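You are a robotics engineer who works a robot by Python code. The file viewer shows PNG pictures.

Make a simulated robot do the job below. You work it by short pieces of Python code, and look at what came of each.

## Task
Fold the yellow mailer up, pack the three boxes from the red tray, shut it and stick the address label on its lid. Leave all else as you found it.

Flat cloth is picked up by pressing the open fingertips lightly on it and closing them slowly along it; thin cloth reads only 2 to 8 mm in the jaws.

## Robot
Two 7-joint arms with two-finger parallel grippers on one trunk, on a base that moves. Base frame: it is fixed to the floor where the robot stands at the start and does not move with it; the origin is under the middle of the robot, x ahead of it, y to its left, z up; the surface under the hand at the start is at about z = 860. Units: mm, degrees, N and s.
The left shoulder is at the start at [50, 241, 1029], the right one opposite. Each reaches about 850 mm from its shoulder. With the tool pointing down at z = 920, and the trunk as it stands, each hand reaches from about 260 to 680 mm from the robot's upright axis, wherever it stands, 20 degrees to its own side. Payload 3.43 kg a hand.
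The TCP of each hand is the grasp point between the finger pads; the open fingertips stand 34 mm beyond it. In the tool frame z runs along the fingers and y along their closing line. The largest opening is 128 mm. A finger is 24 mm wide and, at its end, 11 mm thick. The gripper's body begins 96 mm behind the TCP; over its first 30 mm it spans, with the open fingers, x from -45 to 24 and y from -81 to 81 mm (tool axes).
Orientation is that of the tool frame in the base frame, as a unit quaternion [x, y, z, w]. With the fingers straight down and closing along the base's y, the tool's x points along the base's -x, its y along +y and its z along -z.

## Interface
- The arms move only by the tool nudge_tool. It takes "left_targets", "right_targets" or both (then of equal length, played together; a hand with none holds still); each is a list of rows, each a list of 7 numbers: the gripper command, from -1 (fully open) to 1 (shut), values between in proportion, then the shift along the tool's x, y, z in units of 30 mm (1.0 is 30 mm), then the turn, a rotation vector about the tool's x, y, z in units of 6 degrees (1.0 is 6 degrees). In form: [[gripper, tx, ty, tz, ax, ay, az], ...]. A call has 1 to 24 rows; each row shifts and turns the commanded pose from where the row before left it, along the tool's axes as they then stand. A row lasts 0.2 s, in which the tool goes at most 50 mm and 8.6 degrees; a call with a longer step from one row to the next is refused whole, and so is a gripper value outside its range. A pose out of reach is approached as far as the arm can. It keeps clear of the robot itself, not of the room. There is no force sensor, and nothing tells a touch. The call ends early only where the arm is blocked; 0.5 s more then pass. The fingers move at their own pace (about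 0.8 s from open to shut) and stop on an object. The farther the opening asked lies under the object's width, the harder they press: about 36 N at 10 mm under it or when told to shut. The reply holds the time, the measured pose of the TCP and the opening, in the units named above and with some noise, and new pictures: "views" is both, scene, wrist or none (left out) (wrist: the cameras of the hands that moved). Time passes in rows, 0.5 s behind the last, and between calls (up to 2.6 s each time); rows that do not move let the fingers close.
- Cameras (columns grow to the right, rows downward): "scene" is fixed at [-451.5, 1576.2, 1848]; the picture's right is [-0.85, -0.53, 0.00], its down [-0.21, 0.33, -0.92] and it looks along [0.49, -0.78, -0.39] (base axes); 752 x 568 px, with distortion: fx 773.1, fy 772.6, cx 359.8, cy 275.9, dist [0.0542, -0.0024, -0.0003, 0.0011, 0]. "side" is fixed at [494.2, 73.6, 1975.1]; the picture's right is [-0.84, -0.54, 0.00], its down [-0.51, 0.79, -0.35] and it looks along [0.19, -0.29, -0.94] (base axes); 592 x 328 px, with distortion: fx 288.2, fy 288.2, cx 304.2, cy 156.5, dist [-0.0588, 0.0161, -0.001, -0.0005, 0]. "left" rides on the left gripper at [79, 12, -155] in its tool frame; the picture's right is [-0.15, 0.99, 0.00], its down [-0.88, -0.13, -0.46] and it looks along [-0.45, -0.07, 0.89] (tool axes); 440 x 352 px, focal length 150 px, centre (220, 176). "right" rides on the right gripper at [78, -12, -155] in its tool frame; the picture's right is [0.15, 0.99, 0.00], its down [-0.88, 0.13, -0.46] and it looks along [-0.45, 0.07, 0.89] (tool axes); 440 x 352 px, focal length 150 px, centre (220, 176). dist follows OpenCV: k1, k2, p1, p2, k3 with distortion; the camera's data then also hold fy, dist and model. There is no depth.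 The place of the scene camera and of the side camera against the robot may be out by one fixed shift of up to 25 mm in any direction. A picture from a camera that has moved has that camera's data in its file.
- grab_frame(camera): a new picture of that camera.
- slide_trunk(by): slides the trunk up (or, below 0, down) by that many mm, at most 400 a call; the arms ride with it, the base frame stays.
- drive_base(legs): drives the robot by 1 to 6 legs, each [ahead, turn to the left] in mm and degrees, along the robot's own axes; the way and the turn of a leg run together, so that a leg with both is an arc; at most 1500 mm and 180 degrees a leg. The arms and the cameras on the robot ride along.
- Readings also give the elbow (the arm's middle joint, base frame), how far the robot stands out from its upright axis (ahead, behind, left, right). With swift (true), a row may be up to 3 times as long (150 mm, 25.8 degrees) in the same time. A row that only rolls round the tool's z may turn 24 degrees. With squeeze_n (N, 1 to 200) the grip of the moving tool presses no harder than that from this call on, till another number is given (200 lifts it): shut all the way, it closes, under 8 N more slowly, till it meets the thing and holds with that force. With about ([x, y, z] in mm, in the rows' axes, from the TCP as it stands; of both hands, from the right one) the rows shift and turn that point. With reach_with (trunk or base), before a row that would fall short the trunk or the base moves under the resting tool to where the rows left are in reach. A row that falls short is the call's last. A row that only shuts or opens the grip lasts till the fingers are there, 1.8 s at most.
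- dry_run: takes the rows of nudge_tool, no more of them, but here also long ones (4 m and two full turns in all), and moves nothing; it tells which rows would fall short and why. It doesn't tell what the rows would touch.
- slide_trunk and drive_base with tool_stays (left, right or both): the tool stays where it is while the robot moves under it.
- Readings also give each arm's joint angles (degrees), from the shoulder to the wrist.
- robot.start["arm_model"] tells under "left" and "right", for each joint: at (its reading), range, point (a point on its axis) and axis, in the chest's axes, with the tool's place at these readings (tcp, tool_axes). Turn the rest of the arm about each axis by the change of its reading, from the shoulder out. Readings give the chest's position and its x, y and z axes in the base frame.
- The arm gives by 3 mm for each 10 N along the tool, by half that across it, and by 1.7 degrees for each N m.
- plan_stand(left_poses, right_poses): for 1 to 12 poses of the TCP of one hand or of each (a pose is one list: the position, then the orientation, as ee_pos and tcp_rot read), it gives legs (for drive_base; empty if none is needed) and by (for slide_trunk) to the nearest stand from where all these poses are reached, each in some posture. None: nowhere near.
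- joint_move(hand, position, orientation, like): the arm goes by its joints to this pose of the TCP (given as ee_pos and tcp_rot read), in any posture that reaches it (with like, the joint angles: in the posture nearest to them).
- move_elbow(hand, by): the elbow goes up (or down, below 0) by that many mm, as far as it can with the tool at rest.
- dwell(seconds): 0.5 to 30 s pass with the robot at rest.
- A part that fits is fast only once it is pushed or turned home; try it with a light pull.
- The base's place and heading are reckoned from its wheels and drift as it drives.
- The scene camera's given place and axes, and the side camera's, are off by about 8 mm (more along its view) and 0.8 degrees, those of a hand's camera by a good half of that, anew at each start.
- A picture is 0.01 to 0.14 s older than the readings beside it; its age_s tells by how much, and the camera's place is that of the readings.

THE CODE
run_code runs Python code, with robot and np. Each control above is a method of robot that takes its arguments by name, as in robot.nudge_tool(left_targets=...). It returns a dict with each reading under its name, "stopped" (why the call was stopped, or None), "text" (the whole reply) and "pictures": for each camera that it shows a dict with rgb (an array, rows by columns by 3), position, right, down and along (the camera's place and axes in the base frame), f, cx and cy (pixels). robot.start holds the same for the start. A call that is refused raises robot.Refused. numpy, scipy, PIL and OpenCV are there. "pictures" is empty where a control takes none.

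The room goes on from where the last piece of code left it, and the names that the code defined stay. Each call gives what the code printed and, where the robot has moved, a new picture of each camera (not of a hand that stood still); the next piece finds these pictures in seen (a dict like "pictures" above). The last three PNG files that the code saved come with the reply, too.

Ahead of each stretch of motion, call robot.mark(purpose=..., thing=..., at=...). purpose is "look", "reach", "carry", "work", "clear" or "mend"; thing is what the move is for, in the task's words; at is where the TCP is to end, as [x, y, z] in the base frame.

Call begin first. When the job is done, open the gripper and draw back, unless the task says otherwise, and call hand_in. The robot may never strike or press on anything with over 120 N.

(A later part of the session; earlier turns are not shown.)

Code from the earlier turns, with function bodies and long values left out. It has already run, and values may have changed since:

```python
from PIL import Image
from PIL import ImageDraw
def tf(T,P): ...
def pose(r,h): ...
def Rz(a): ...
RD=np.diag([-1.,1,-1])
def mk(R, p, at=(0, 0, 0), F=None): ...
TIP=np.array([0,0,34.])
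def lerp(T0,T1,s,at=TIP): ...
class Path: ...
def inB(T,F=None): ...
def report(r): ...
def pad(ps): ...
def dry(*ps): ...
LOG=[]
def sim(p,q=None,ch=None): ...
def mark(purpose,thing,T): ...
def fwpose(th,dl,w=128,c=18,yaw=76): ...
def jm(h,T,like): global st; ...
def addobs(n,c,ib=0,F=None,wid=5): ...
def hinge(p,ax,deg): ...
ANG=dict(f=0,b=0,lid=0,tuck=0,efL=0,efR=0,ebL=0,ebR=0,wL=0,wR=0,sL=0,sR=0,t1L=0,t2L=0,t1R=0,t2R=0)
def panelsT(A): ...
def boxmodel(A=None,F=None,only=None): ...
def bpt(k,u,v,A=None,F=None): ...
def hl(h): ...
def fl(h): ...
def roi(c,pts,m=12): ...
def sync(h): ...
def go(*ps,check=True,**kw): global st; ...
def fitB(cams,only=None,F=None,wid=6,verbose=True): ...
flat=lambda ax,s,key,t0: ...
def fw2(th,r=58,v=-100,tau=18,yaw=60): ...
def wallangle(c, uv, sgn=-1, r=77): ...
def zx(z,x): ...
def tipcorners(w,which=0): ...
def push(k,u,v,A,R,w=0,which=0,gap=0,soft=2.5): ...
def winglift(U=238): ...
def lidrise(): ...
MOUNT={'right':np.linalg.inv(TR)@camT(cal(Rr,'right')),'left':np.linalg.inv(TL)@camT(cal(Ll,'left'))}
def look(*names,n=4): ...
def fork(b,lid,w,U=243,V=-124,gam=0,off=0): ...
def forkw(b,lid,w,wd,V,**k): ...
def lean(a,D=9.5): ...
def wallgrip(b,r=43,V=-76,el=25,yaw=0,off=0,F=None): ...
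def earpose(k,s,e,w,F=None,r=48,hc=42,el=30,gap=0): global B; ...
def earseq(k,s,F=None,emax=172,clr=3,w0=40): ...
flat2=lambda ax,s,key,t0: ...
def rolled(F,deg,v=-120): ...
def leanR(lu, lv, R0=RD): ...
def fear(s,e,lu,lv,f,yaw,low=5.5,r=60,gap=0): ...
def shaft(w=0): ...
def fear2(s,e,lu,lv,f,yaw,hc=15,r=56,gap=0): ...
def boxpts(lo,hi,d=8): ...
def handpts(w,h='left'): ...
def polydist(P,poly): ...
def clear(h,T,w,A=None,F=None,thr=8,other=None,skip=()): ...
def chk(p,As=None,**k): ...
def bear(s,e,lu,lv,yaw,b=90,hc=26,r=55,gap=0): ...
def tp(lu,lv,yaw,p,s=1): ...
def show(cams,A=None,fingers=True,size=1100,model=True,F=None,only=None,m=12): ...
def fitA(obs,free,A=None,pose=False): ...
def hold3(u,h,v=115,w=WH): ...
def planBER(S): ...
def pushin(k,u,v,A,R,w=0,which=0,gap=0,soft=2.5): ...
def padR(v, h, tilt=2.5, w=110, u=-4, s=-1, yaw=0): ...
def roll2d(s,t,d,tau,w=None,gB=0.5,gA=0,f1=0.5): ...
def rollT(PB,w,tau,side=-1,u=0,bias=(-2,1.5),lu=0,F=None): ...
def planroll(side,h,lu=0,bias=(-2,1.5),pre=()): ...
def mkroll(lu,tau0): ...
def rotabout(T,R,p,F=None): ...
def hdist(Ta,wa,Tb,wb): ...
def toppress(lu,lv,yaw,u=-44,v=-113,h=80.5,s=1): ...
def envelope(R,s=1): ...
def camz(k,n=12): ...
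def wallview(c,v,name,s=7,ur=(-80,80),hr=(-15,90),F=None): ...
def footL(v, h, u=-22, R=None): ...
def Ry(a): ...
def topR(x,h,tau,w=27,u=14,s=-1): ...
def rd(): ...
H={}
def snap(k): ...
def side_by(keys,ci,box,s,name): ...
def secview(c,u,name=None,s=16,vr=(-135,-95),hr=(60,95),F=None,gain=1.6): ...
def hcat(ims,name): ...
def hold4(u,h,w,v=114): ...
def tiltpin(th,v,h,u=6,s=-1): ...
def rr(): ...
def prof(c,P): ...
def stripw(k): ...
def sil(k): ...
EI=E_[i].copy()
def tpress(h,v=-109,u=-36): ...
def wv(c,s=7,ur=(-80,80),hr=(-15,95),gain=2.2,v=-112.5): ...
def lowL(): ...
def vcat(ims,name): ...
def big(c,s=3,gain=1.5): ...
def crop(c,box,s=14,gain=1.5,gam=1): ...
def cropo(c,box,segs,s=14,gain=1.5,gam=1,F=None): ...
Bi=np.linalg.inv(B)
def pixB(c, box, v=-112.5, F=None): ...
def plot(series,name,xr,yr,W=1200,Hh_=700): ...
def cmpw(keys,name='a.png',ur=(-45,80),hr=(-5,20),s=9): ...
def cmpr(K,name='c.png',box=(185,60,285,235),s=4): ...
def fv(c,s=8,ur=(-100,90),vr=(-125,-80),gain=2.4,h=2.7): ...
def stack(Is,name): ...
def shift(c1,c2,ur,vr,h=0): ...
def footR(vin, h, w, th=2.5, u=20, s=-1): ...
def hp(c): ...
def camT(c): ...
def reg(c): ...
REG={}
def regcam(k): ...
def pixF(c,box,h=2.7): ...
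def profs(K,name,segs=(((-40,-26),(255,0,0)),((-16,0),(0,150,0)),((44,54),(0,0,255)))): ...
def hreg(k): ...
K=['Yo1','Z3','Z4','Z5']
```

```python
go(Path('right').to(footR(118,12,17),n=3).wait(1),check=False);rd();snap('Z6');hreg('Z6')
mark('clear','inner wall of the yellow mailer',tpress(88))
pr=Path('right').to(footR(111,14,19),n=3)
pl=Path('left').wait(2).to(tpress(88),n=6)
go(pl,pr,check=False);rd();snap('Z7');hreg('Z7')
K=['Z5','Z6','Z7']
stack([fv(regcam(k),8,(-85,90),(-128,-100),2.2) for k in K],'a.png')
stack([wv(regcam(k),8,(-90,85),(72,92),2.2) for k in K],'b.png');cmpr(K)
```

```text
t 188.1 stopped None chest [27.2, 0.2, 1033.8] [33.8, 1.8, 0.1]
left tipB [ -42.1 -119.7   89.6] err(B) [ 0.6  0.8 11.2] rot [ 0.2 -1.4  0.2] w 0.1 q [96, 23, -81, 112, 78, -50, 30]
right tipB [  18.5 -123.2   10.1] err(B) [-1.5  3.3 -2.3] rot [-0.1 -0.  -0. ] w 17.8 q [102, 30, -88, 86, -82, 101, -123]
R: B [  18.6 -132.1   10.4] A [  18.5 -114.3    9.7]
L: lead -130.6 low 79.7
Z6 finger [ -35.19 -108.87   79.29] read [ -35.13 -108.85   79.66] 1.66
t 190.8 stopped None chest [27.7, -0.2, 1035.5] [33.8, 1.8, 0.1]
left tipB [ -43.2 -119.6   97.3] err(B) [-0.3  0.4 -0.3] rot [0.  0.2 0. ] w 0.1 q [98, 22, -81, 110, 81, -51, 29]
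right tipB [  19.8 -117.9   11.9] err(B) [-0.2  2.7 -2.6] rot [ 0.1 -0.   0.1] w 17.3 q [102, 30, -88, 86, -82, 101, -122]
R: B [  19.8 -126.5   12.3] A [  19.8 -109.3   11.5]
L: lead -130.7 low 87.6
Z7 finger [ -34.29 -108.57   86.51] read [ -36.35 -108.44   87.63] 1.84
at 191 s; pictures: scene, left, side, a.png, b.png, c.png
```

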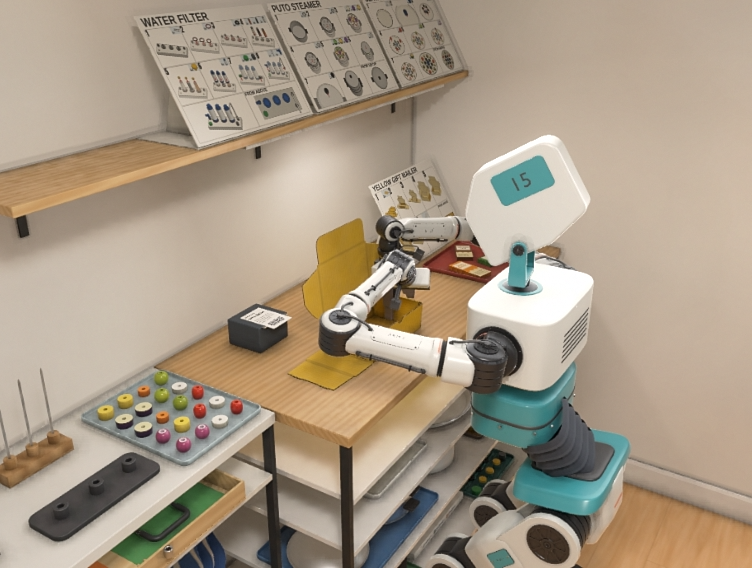

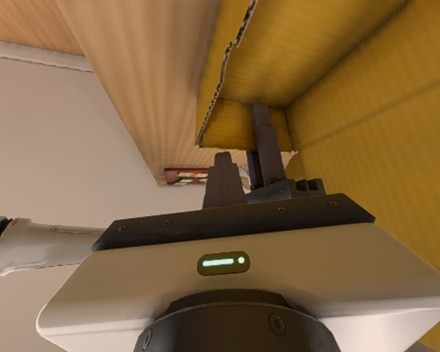

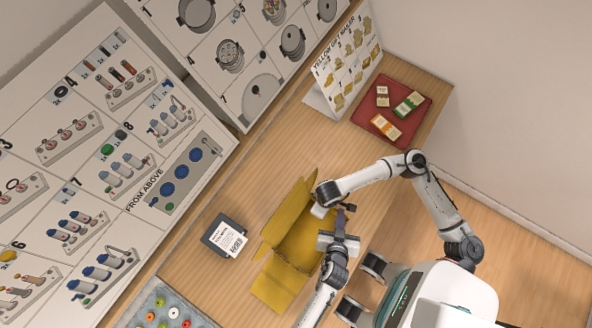

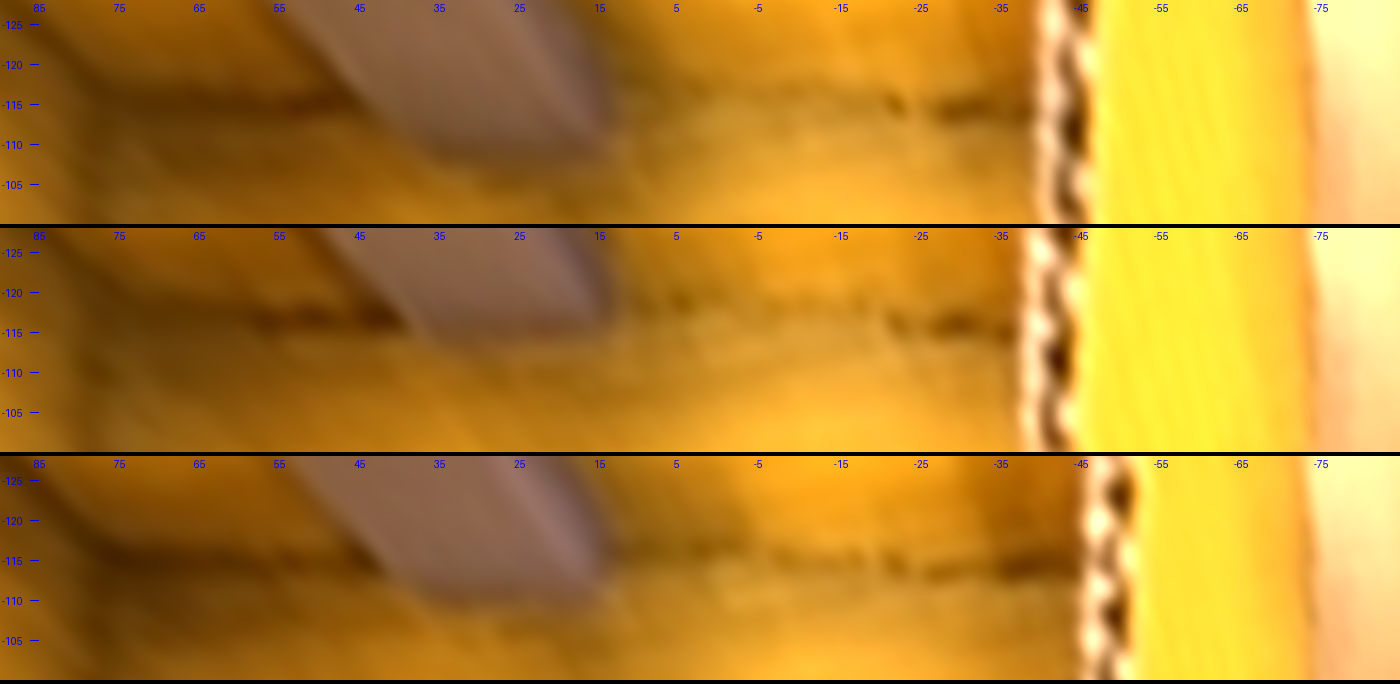

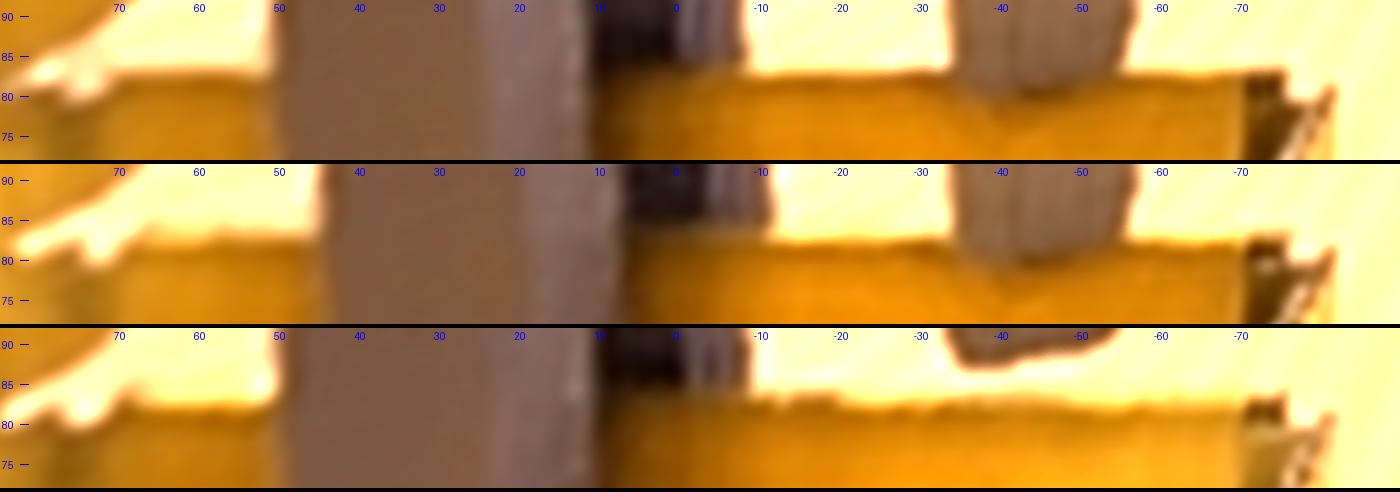

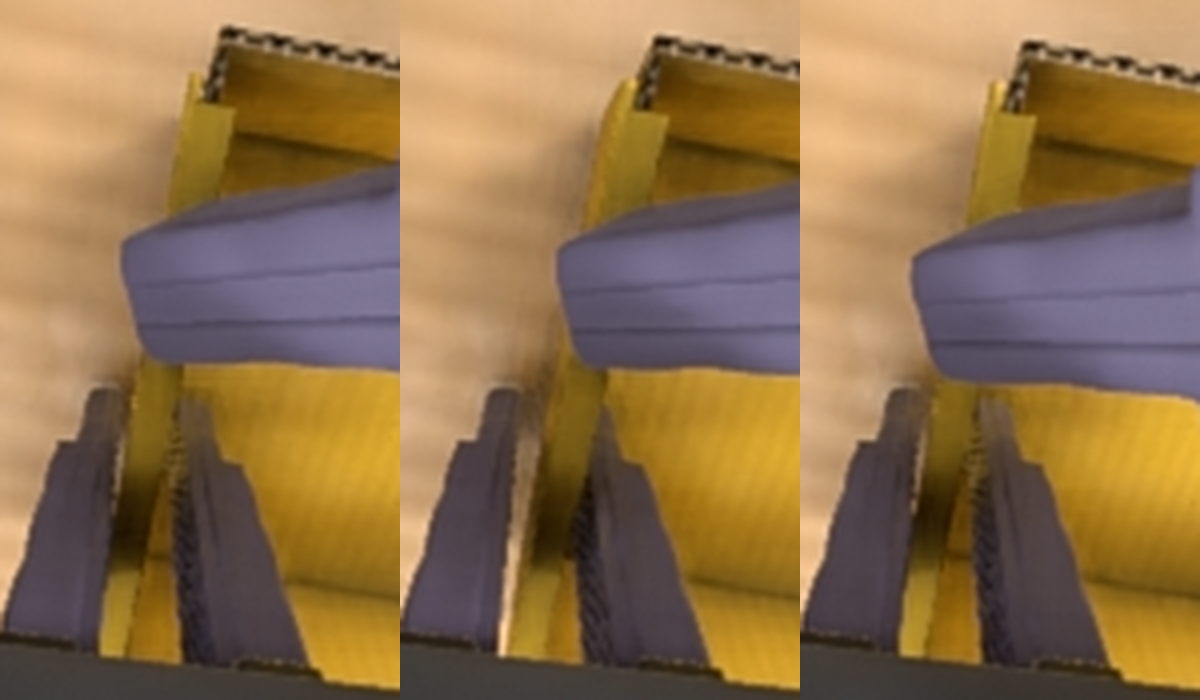

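```python
def desc(r,h):
    T=inB(pose(r,h));z=-T[:3,2];return '%s tip %s lean(u,v) %3.0f %3.0f yaw %4.0f w %3.0f'%(h[0],np.round(tf(T,TIP)).astype(int).tolist(),np.degrees(np.arctan2(z[0],z[2])),np.degrees(np.arctan2(z[1],z[2])),np.degrees(np.arctan2(-T[0,1],T[1,1])),r[h+'_gripper_width'])
for i,r in enumerate(LOG):
    try: print(i,r['text'].split('\n')[0][:16],desc(r,'left'),'|',desc(r,'right'))
    except Exception as e: print(i,e)
```

```text
0 | r tip [43, -78, 42] lean(u,v)   1 -64 yaw  -89 w   2
24 clock: 69.8 l tip [-81, 114, 106] lean(u,v)  -0  -1 yaw   45 w   0 | r tip [42, -78, 42] lean(u,v)   1 -64 yaw  -89 w   2
25 clock: 71.5 l tip [-35, 117, 71] lean(u,v)   0  -1 yaw   45 w   0 | r tip [43, -78, 42] lean(u,v)  -0 -64 yaw  -90 w   2
26 clock: 74.4 l tip [-35, 116, 60] lean(u,v)  -0  -1 yaw   45 w   0 | r tip [62, -174, 24] lean(u,v)  11 -58 yaw  -82 w   0
27 clock: 76.6 l tip [-35, 117, 60] lean(u,v)   0  -1 yaw   45 w   0 | r tip [44, -89, 42] lean(u,v)  -4 -65 yaw  -91 w   3
28 clock: 79.2 l tip [-54, 115, 71] lean(u,v)  -8   0 yaw   89 w 112 | r tip [44, -90, 42] lean(u,v)  -4 -65 yaw  -91 w   2
29 clock: 80.2 l tip [-53, 113, 64] lean(u,v)  -9  -0 yaw   89 w 111 | r tip [44, -90, 42] lean(u,v)  -5 -65 yaw  -92 w   2
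30 clock: 82.3 l tip [-52, 113, 64] lean(u,v)  -9  -0 yaw   89 w 111 | r tip [59, -180, 23] lean(u,v)   8 -58 yaw  -84 w   0
31 clock: 87.7 l tip [-50, 112, 64] lean(u,v)  -9   0 yaw   89 w 112 | r tip [-33, -96, 97] lean(u,v) -10 -12 yaw  -19 w   0
32 clock: 89.5 l tip [-50, 113, 63] lean(u,v) -10   0 yaw   89 w 112 | r tip [-138, -165, 24] lean(u,v)  -6 -21 yaw  -13 w   0
33 clock: 93.6 l tip [-50, 114, 63] lean(u,v) -10   0 yaw   89 w 112 | r tip [-53, -96, 96] lean(u,v)   2 -10 yaw   -3 w   0
34 clock: 97.9 l tip [-50, 113, 63] lean(u,v) -10   0 yaw   88 w 112 | r tip [-40, -225, 21] lean(u,v)  -0  -2 yaw   -3 w 109
35 clock: 99.2 l tip [-50, 113, 63] lean(u,v) -10   0 yaw   88 w 112 | r tip [12, -235, 3] lean(u,v)   0  -2 yaw    5 w 110
36 clock: 103.8 l tip [-50, 116, 62] lean(u,v) -10  -0 yaw   89 w 111 | r tip [10, -264, 71] lean(u,v)   6 -50 yaw    5 w 110
37 clock: 108.7 l tip [-49, 114, 63] lean(u,v) -10   0 yaw   89 w 112 | r tip [-4, -104, 80] lean(u,v)   6 -50 yaw    5 w  67
38 clock: 112.3 l tip [-49, 116, 64] lean(u,v) -10   0 yaw   89 w 112 | r tip [-3, -115, 14] lean(u,v)   0   0 yaw    5 w  10
39 clock: 114.3 l tip [-50, 116, 64] lean(u,v) -10   0 yaw   89 w 112 | r tip [-3, -115, 14] lean(u,v)   0   0 yaw    5 w   8
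40 clock: 115.3 l tip [-50, 116, 64] lean(u,v) -10   0 yaw   89 w 112 | r tip [-3, -115, 14] lean(u,v)   0   1 yaw    5 w   8
41 clock: 117.0 l tip [-49, 115, 64] lean(u,v) -10   0 yaw   89 w 112 | r tip [-3, -111, 15] lean(u,v)  -0  -0 yaw    5 w  35
42 clock: 117.9 l tip [-48, 115, 63] lean(u,v) -10   0 yaw   89 w 106 | r tip [-3, -111, 14] lean(u,v)  -0  -0 yaw    5 w  35
43 clock: 120.0 l tip [-48, 116, 63] lean(u,v) -10   0 yaw   89 w 106 | r tip [-2, -115, 15] lean(u,v)  -0   1 yaw    5 w   9
44 clock: 121.3 l tip [-48, 115, 63] lean(u,v) -10   0 yaw   89 w 106 | r tip [-2, -115, 11] lean(u,v)  -0   1 yaw    5 w   9
45 clock: 122.4 l tip [-48, 115, 63] lean(u,v) -10   0 yaw   89 w 106 | r tip [-4, -114, 14] lean(u,v)  -0   0 yaw    5 w  30
46 clock: 124.0 l tip [-48, 115, 63] lean(u,v) -10   0 yaw   89 w 106 | r tip [16, -116, 40] lean(u,v)  -0   2 yaw    5 w   9
47 clock: 127.1 l tip [-51, -125, 99] lean(u,v) -33  52 yaw   36 w   0 | r tip [16, -115, 40] lean(u,v)  -0   2 yaw    5 w   9
48 clock: 128.5 l tip [-49, -123, 92] lean(u,v) -34  54 yaw   36 w   0 | r tip [16, -114, 40] lean(u,v)  -0   2 yaw    5 w   9
49 clock: 129.7 l tip [-50, -123, 98] lean(u,v) -33  53 yaw   36 w   0 | r tip [17, -111, 42] lean(u,v)  -0   0 yaw    5 w  24
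50 clock: 132.3 l tip [-25, -101, 11] lean(u,v) -10  49 yaw   -0 w   0 | r tip [17, -114, 40] lean(u,v)  -0   0 yaw    5 w   8
51 clock: 135.5 l tip [-26, -100, 11] lean(u,v) -11  49 yaw   -0 w   0 | r tip [14, -111, 67] lean(u,v)   7 -55 yaw    6 w  28
52 clock: 137.0 l tip [-24, -109, 12] lean(u,v) -10  48 yaw   -0 w   0 | r tip [16, -111, 65] lean(u,v)   7 -55 yaw    6 w  28
53 clock: 137.8 l tip [-25, -111, 12] lean(u,v) -10  48 yaw   -0 w   0 | r tip [16, -112, 65] lean(u,v)   7 -55 yaw    6 w  28
54 clock: 139.2 l tip [-25, -100, 16] lean(u,v) -11  49 yaw   -0 w   0 | r tip [14, -113, 72] lean(u,v)   7 -55 yaw    5 w  28
55 clock: 143.5 l tip [-52, 104, 86] lean(u,v)  -7  -0 yaw  -83 w 121 | r tip [10, -118, 28] lean(u,v)  -0   0 yaw    7 w   9
56 clock: 145.0 l tip [-57, 111, 78] lean(u,v)  -8  -1 yaw  -83 w 128 | r tip [10, -116, 28] lean(u,v)  -0   0 yaw    7 w   9
57 clock: 146.2 l tip [-56, 113, 68] lean(u,v)  -8  -1 yaw  -83 w 106 | r tip [10, -116, 28] lean(u,v)  -0   0 yaw    6 w   9
58 clock: 149.3 l tip [-51, 113, 65] lean(u,v)  -8  -1 yaw  -84 w 106 | r tip [9, -116, 30] lean(u,v)   0   0 yaw    6 w  14
59 clock: 151.6 l tip [-41, 115, 68] lean(u,v)  -8  -1 yaw  -86 w 106 | r tip [9, -116, 29] lean(u,v)  -0  -0 yaw    3 w   8
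60 clock: 153.4 l tip [-40, 114, 64] lean(u,v)  -9  -0 yaw  -87 w 100 | r tip [7, -116, 26] lean(u,v)  -0   0 yaw    3 w  14
61 clock: 154.2 l tip [-37, 117, 60] lean(u,v)  -9  -1 yaw  -87 w  94 | r tip [7, -116, 26] lean(u,v)  -0  -0 yaw    3 w  14
62 clock: 156.3 l tip [-25, 117, 65] lean(u,v)  -9   0 yaw  -90 w 119 | r tip [6, -116, 26] lean(u,v)  -0   0 yaw   -0 w   8
63 clock: 158.6 l tip [-22, 116, 64] lean(u,v) -10  -0 yaw  -90 w 113 | r tip [5, -116, 24] lean(u,v)  -0   0 yaw   -0 w  14
64 clock: 160.1 l tip [-22, 116, 64] lean(u,v)  -9  -0 yaw  -90 w 113 | r tip [6, -117, 27] lean(u,v)   0   2 yaw   -1 w   9
65 clock: 161.4 l tip [-22, 116, 64] lean(u,v) -10  -0 yaw  -90 w 113 | r tip [6, -118, 25] lean(u,v)   0   2 yaw   -0 w   9
66 clock: 162.4 l tip [-22, 115, 65] lean(u,v) -10   0 yaw  -90 w 113 | r tip [6, -117, 15] lean(u,v)  -1   2 yaw   -0 w  10
67 clock: 163.6 l tip [-22, 116, 65] lean(u,v)  -9  -0 yaw  -90 w 112 | r tip [4, -113, 15] lean(u,v)   0   0 yaw   -0 w  28
68 clock: 166.0 l tip [-22, 116, 64] lean(u,v) -10  -0 yaw  -90 w 112 | r tip [17, -117, 37] lean(u,v)   0   1 yaw    0 w   8
69 clock: 168.5 l tip [-42, -121, 98] lean(u,v) -24  49 yaw  -67 w   0 | r tip [20, -117, 38] lean(u,v)   0   2 yaw    0 w   9
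70 clock: 169.4 l tip [-42, -120, 93] lean(u,v) -24  49 yaw  -67 w   0 | r tip [21, -119, 35] lean(u,v)   0   1 yaw    0 w   9
71 clock: 170.0 l tip [-41, -122, 92] lean(u,v) -24  50 yaw  -67 w   0 | r tip [19, -118, 35] lean(u,v)  -0   1 yaw    0 w   9
72 clock: 170.8 l tip [-41, -121, 92] lean(u,v) -25  50 yaw  -67 w   0 | r tip [19, -118, 35] lean(u,v)   0   2 yaw    0 w  10
73 clock: 171.4 l tip [-41, -121, 92] lean(u,v) -25  51 yaw  -67 w   0 | r tip [19, -119, 35] lean(u,v)   0   2 yaw    0 w  10
74 clock: 172.5 l tip [-41, -121, 92] lean(u,v) -25  51 yaw  -67 w   0 | r tip [18, -118, 35] lean(u,v)   0   0 yaw    0 w   9
75 clock: 173.6 l tip [-42, -122, 92] lean(u,v) -25  51 yaw  -67 w   0 | r tip [21, -118, 35] lean(u,v)   0  -1 yaw    0 w   9
76 clock: 175.6 l tip [-42, -121, 90] lean(u,v) -25  50 yaw  -67 w   0 | r tip [19, -118, 37] lean(u,v)   0   1 yaw   -0 w  12
77 clock: 177.1 l tip [-42, -121, 90] lean(u,v) -25  50 yaw  -67 w   0 | r tip [18, -116, 34] lean(u,v)  -0   1 yaw   -0 w  13
78 clock: 179.3 l tip [-42, -121, 98] lean(u,v) -24  49 yaw  -67 w   0 | r tip [18, -114, 34] lean(u,v)   0   0 yaw   -0 w  24
79 clock: 181.0 l tip [-43, -120, 99] lean(u,v) -24  49 yaw  -67 w   0 | r tip [19, -117, 25] lean(u,v)   0   0 yaw   -0 w   8
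80 clock: 181.9 l tip [-43, -121, 94] lean(u,v) -25  50 yaw  -67 w   0 | r tip [19, -117, 25] lean(u,v)   0   0 yaw   -0 w   8
81 clock: 182.7 l tip [-42, -120, 91] lean(u,v) -24  49 yaw  -67 w   0 | r tip [18, -123, 21] lean(u,v)   0   2 yaw   -0 w  18
82 clock: 184.4 l tip [-44, -120, 92] lean(u,v) -25  51 yaw  -67 w   0 | r tip [18, -122, 15] lean(u,v)   0   3 yaw   -0 w  17
83 clock: 185.4 l tip [-44, -120, 91] lean(u,v) -25  51 yaw  -67 w   0 | r tip [19, -120, 13] lean(u,v)   0   3 yaw   -0 w  17
84 clock: 186.5 l tip [-43, -120, 91] lean(u,v) -25  51 yaw  -67 w   0 | r tip [19, -118, 10] lean(u,v)   0   3 yaw   -0 w  17
85 clock: 188.1 l tip [-42, -120, 90] lean(u,v) -25  50 yaw  -67 w   0 | r tip [19, -123, 10] lean(u,v)  -0   2 yaw    0 w  18
86 clock: 190.8 l tip [-43, -120, 97] lean(u,v) -24  49 yaw  -67 w   0 | r tip [20, -118, 12] lean(u,v)  -0   3 yaw   -0 w  17
at 191 s; pictures: none, as the robot has not moved
```

```python
ANG.update(f=84.5,b=84.5,t1R=90,t2R=90)
cams=look('left','right','side','scene',n=8)
show([cams[1],cams[2],cams[3]],fingers=False,m=15)
```

```text
at 191 s; pictures: a.png, b.png, c.png
```

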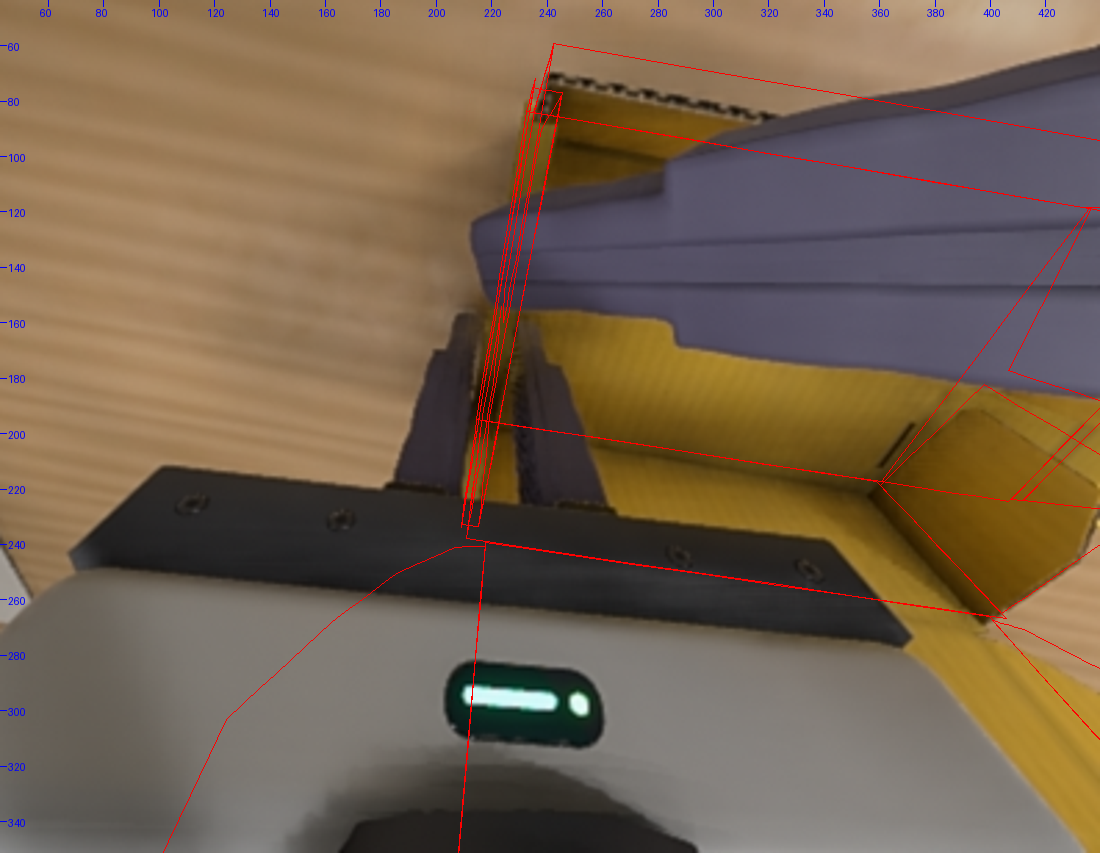

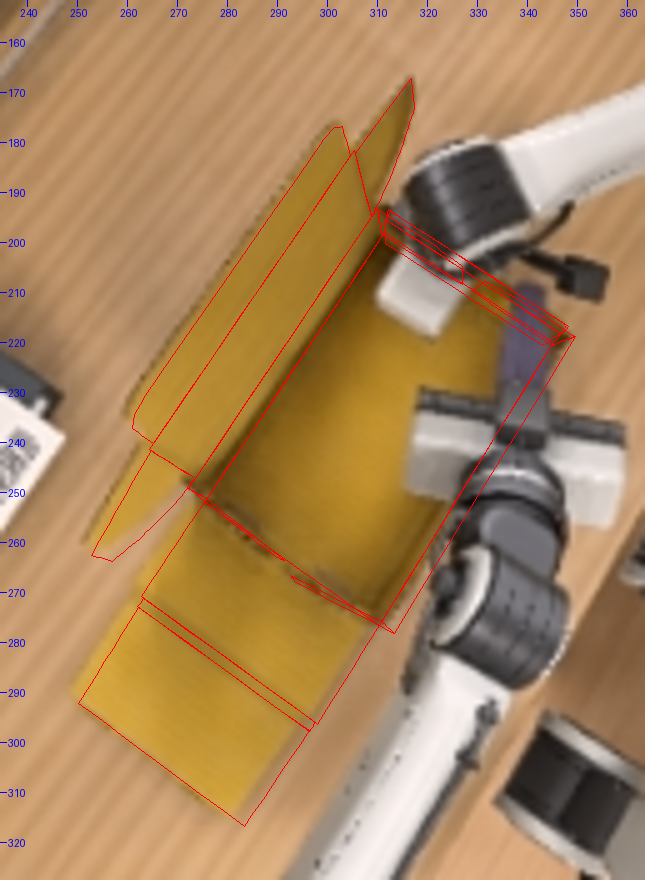

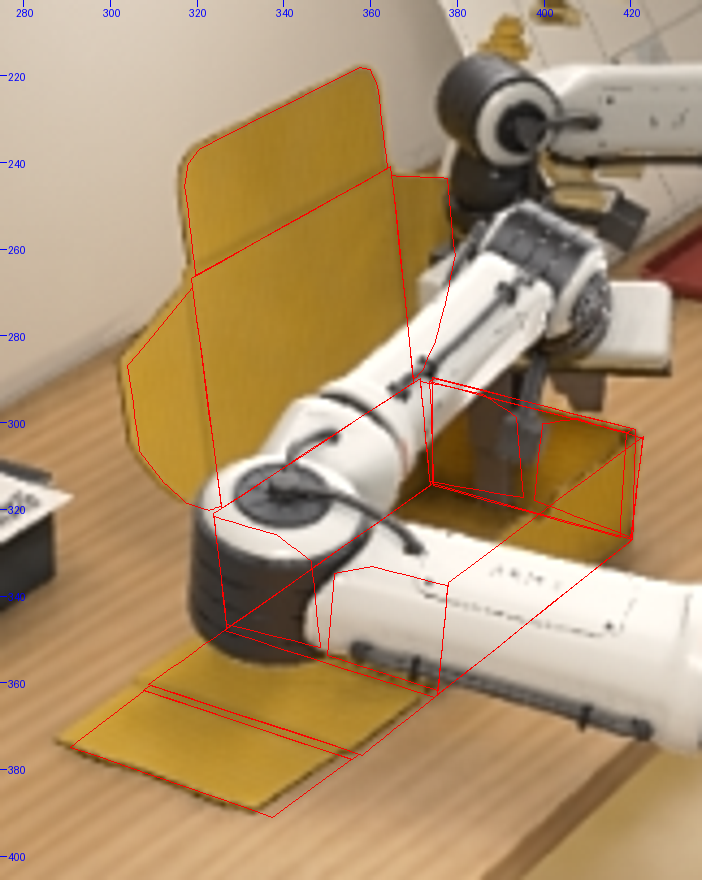

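```python
obs=[('a','f',(-153,-117),(546,76)),('a','floor',(75,116),(870,495)),('a','b',(153,117),(988,622)),('a','floor',(75,-112),(530,443)),
('b','t2L',(70.5,280),(71,688)),('b','t2L',(-70.5,280),(232,815)),('c','t2L',(70.5,280),(55,740)),('c','t2L',(-70.5,280),(256,811)),('c','f',(-153,-117),(638,433)),('c','floor',(-76,-120),(629,535))]
a,F=fitA(obs,['f','b'],pose=True);print(F[:3,3],np.degrees(np.arctan2(F[1,0],F[0,0])))
show([cams[1],cams[2],cams[0]],A=a,F=F,fingers=False,m=15)
```

```text
{'f': 79.2, 'b': 82.9} [11.35  2.36  0.94] [  2.1   0.2   1.   -0.9   2.7   4.6 -13.2  -1.2  -0.6   2.8   0.6   1.5   0.5   1.5   1.3   0.8  -0.9   0.6  -3.5  -0. ]
[519.3  -28.36 859.68] 0.6625625529445174
at 191 s; pictures: a.png, b.png, c.png
```

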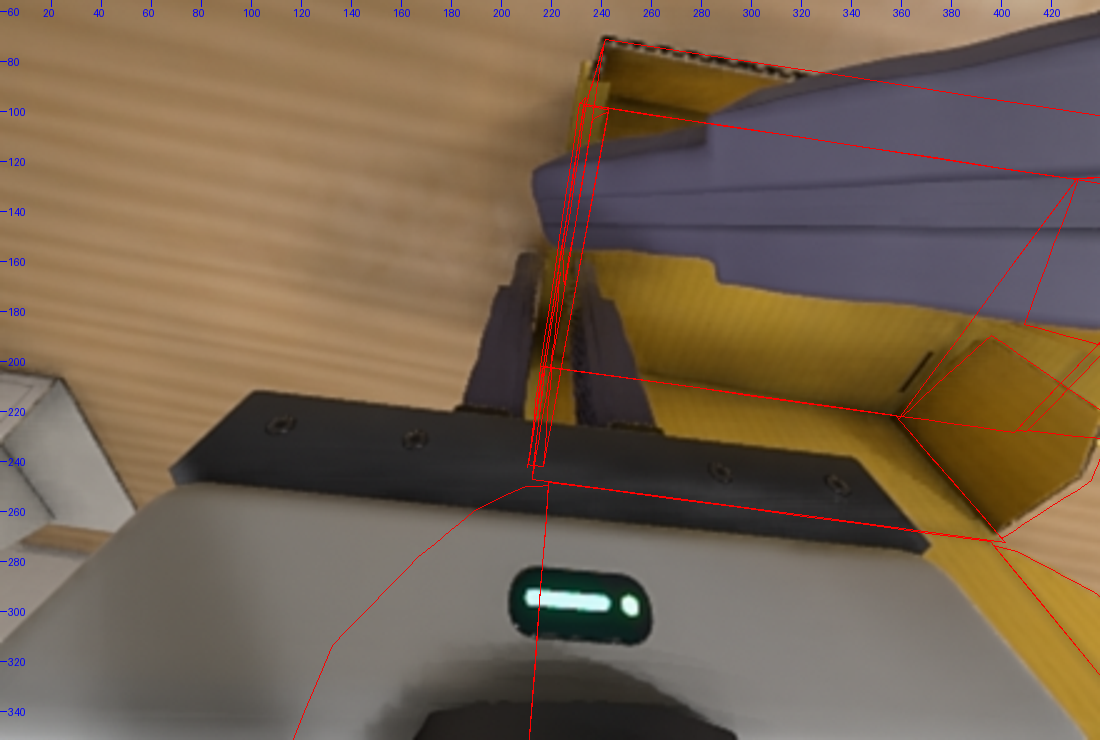

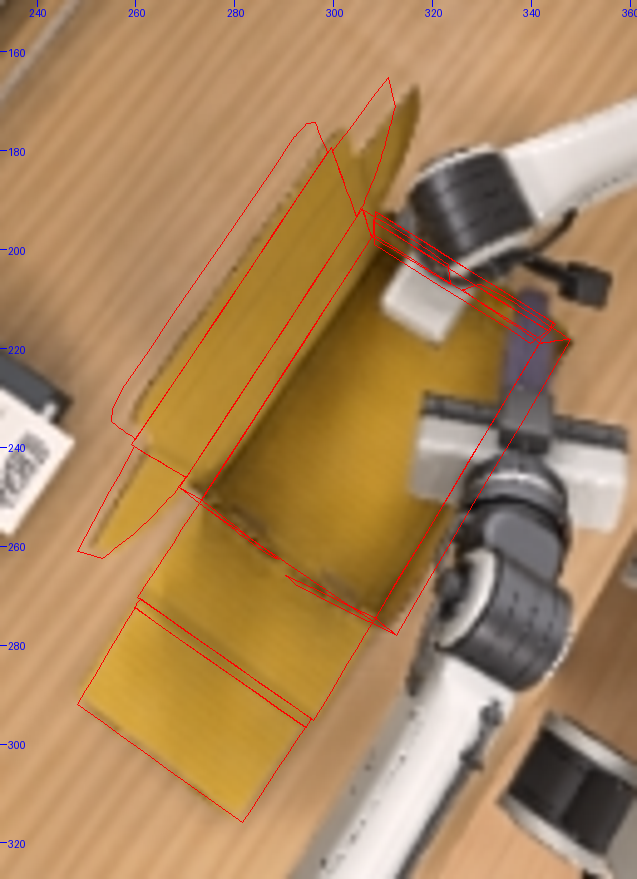

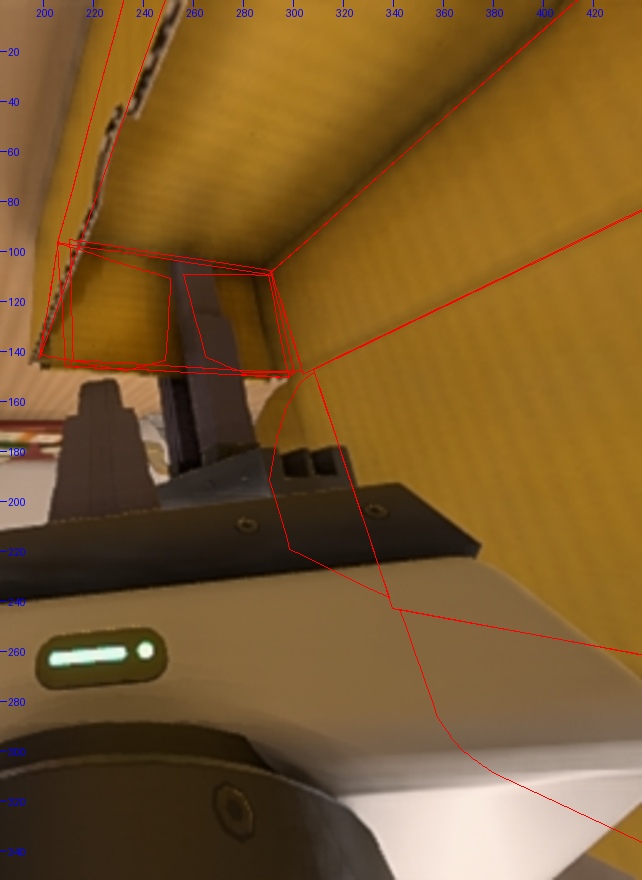

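```python
obs=[('a','f',(-153,-117),(606,39)),('a','floor',(75,116),(897,417)),('a','b',(153,117),(998,536)),('a','sR',(-76,-198),(583,62)),
('b','t2L',(70.5,280),(77,700)),('b','t2L',(-70.5,280),(238,821)),('c','floor',(75,-112),(262,272)),('c','f',(-153,-117),(33,361)),('c','b',(153,-117),(283,381))]
a,F=fitA(obs,['f','b'],pose=True);print(F[:3,3],np.degrees(np.arctan2(F[1,0],F[0,0])))
show([cams[1],cams[2],cams[0]],A=a,F=F,fingers=False,m=15)
```

```text
{'f': 85.0, 'b': 84.3} [ 6.38 -0.77 -0.62] [-1.2 -1.2 -3.2 -2.3  1.   0.5  1.6  0.4  0.3 -0.9  0.5 -0.4 -0.4 -0.8  2.4 -0.1  0.9 -1.7]
[514.31 -31.47 859.68] -0.8903760984956036
at 191 s; pictures: a.png, b.png, c.png
```

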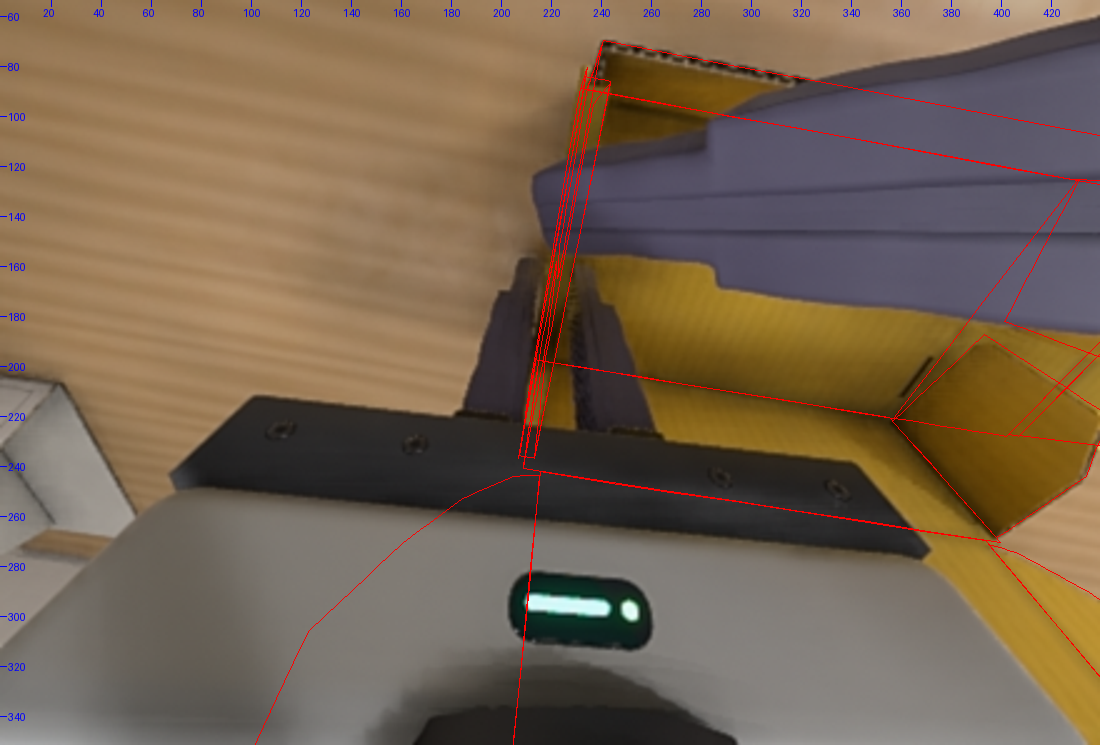

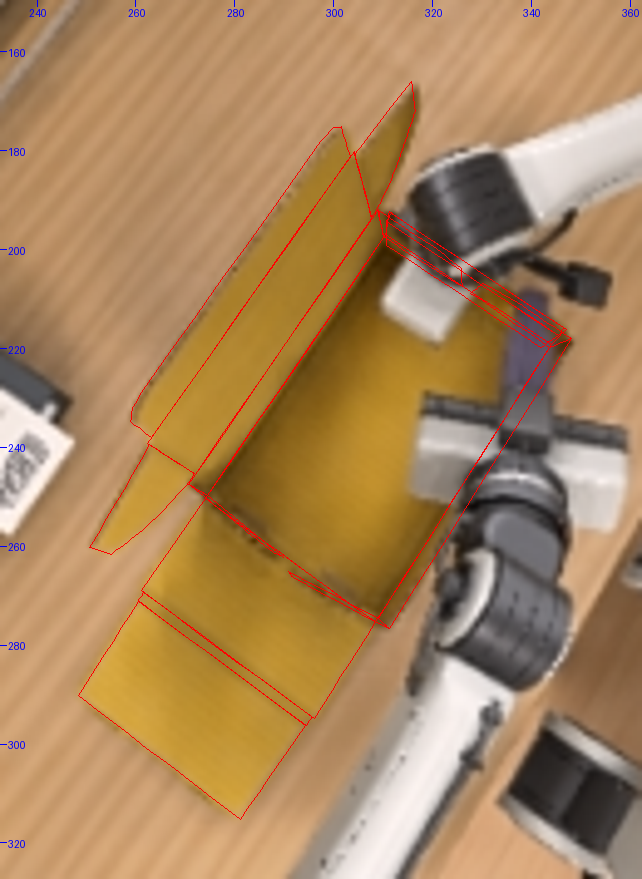

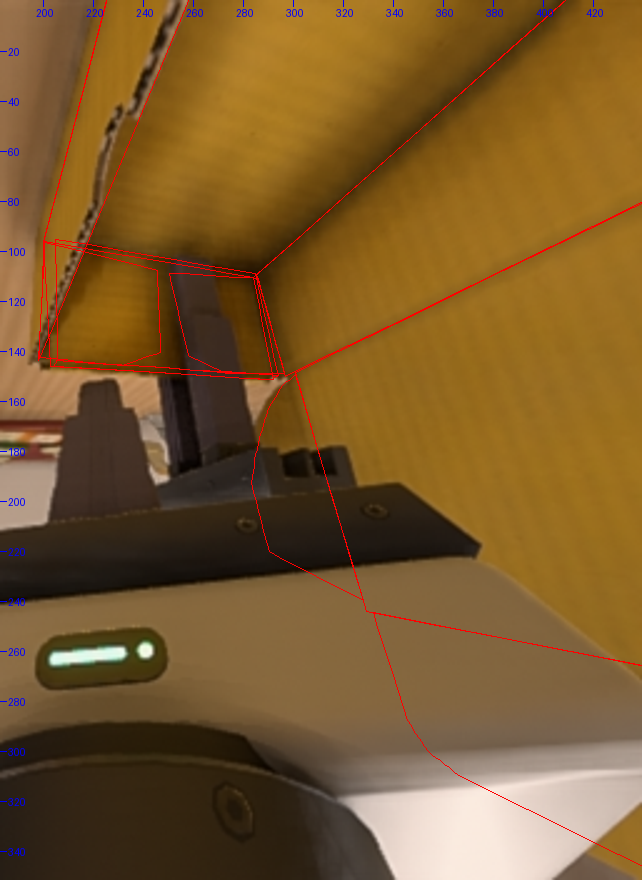

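```python
B=F.copy();Bi=np.linalg.inv(B);ANG.update(a)
print(robot.start['arm_model']['right']['range'],robot.start['arm_model']['left']['range'])
RtR=leanR(-24,-49,Rz(66)@RD)
def tpressR(h,v=109,u=-42): return mk(RtR,(u-EI[2],v+EI[0],h-EI[1]),TIP)
print(tf(inB(tpressR(80)),tipcorners(0)))
def lowmk(R,u,v,h,w=0):
    Cn=(tipcorners(w)-TIP)@R.T;return mk(R,(u,v,h-Cn[:,2].min()),TIP)
Rfl=leanR(-10,-20,Rz(60)@RD)
Tfl=lowmk(Rfl,0,-20,2.7-7)
Tup=mk(RD,(10,-116.5,92),TIP)
pr=Path('right').to(mk(RD,(12,-117,40),TIP),w=34,v=28).via([Tup,mk(leanR(-4,-8,Rz(22)@RD),(4,-70,118),TIP),lowmk(Rfl,0,-22,50),lowmk(Rfl,0,-20,10)],w=0,v=32,a=7.5)
n=len(pr.P)
for i in range(n): pr.P[i]=(pr.P[i][0],34 if i<3 else max(0,34-12*(i-2)))
pr.to(Tfl,n=2)
Tpre=padR(293,12,u=0,s=1);Tland=padR(292,-1,u=0,s=1)
pl=Path('left').via([mk(leanR(-20,40,Rz(-54)@RD),(-50,-60,125),TIP),mk(leanR(-10,18,Rz(-24)@RD),(-35,140,135),TIP),mk(leanR(-2,6,Rz(-4)@RD),(-8,232,95),TIP),Tpre],w=110,v=42,a=7.5)
n=len(pl.P)
for i in range(n): pl.P[i]=(pl.P[i][0],float(np.clip((i-3)*18,0,110)))
pl.to(Tland,n=2)
print(len(pl.P),len(pr.P));pad([pl,pr])
for i in range(len(pl.P)):
    (Tl,wl),(Tr,wr)=pl.P[i],pr.P[i]
    print(i,np.round(tf(inB(Tl),TIP)),round(wl),clear('left',Tl,wl,other=(Tr,wr),thr=12),'|',np.round(tf(inB(Tr),TIP)),round(wr),clear('right',Tr,wr,other=(Tl,wl),thr=12))
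ql=sim(pl);qr=sim(pr)
p2=Path('right',Tfl,0).via([lowmk(Rfl,0,-10,60),tpressR(110,v=60),tpressR(88)]);sim(p2,qr)
dry(pl,pr)
```

```text
[[-66.0, 170.0], [-23.0, 147.0], [-147.0, 147.0], [2.0, 144.0], [-164.0, 164.0], [-115.0, 115.0], [-172.0, 172.0]] [[-66.0, 170.0], [-23.0, 147.0], [-147.0, 147.0], [2.0, 144.0], [-164.0, 164.0], [-115.0, 115.0], [-172.0, 172.0]]
[[-35.44 122.54  98.62]
 [-55.69 131.11  99.47]
 [-42.   108.89  80.  ]
 [-62.24 117.46  80.85]]
14 14
0 [-49. -88. 112.] 0 [] | [  12. -117.   40.] 34 []
1 [-48. -54. 121.] 0 [] | [  11. -116.   70.] 34 []
2 [-46. -16. 126.] 0 [] | [   9. -106.   96.] 34 []
3 [-44.  23. 129.] 0 [] | [  7. -92. 106.] 22 []
4 [-41.  62. 131.] 18 [] | [  5. -79. 109.] 10 []
5 [-37. 100. 131.] 36 [] | [  4. -68. 106.] 0 []
6 [-32. 135. 128.] 54 [] | [  3. -58. 100.] 0 []
7 [-26. 167. 122.] 72 [] | [  2. -49.  90.] 0 []
8 [-19. 195. 111.] 90 [] | [  2. -40.  79.] 0 []
9 [-11. 220.  91.] 108 [] | [  1. -32.  65.] 0 []
10 [ -4. 235.  55.] 110 [] | [  0. -23.  45.] 0 []
11 [ -0. 238.  14.] 110 ['tip-table 12'] | [  0. -20.  15.] 0 ['tip-floor 9', 'tip-table 10']
12 [ -0. 238.   8.] 110 ['tip-sL 9', 'tip-table 5'] | [  0. -20.   8.] 0 ['tip-floor 2', 'tip-table 3']
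13 [ -0. 237.   1.] 110 ['tip-sL 3', 'tip-table -1'] | [  0. -20.   0.] 0 ['tip-floor 0', 'tip-table -4']
[(33, 0), (34, 0), (35, 0), (36, 0), (35, 0), (30, 0), (25, 0), (22, 0), (19, 0), (17, 0), (19, 0), (22, 0), (23, 0), (24, 0)] [109.  42. -99.  92. 106. -91.  49.]
[(14, 0), (13, 0), (13, 0), (15, 0), (18, 0), (21, 0), (22, 0), (17, 0), (12, 0), (7, 0), (1, 0), (0, 0), (1, 0), (1, 0)] [  96.   36.  -84.  103.  -85.   76. -171.]
[(1, 0), (1, 0), (3, 0), (5, 0), (6, 0), (9, 0), (13, 0), (16, 0)] [  92.   33.  -74.  117.  -97.   56. -156.]
14 rows: every row is in reach
at 191 s; pictures: scene, side
```

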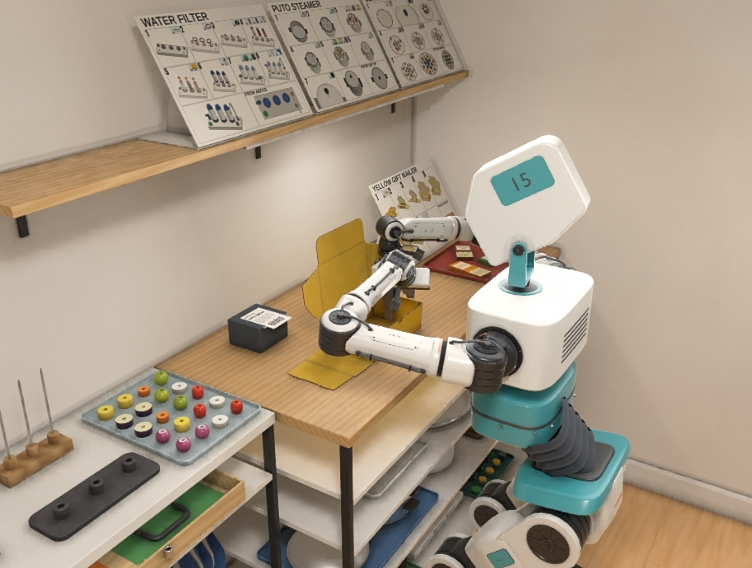

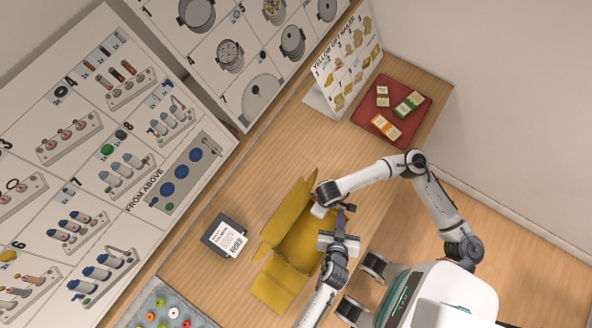

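```python
Rfl=leanR(-8,-20,Rz(32)@RD);Tfl=lowmk(Rfl,0,-20,2.7-7)
T=mk(RD,(12,-116,42),TIP)
mark('clear','right wall of the yellow mailer',T)
go(Path('right').to(T,w=38,n=2),check=False);snap('Z8')
big(H['Z8'][0][0],2).save('a.png');cmpr(['Yo3','Z7','Z8'],'b.png')
```

```text
t 191.8 stopped None chest [27.7, -0.2, 1035.5] [33.8, 1.8, 0.1]
left tipB [ -48.2 -119.2   97.2] err(B) [-0.2  0.5 -0.4] rot [0.  0.2 0. ] w 0.1 q [98, 22, -81, 110, 81, -51, 29]
right tipB [  12.  -113.9   39.3] err(B) [ 0.2  2.2 -2.7] rot [ 0.2  0.2 -0.1] w 38.3 q [104, 30, -85, 85, -79, 102, -122]
at 192 s; pictures: scene, right, side, a.png, b.png
```

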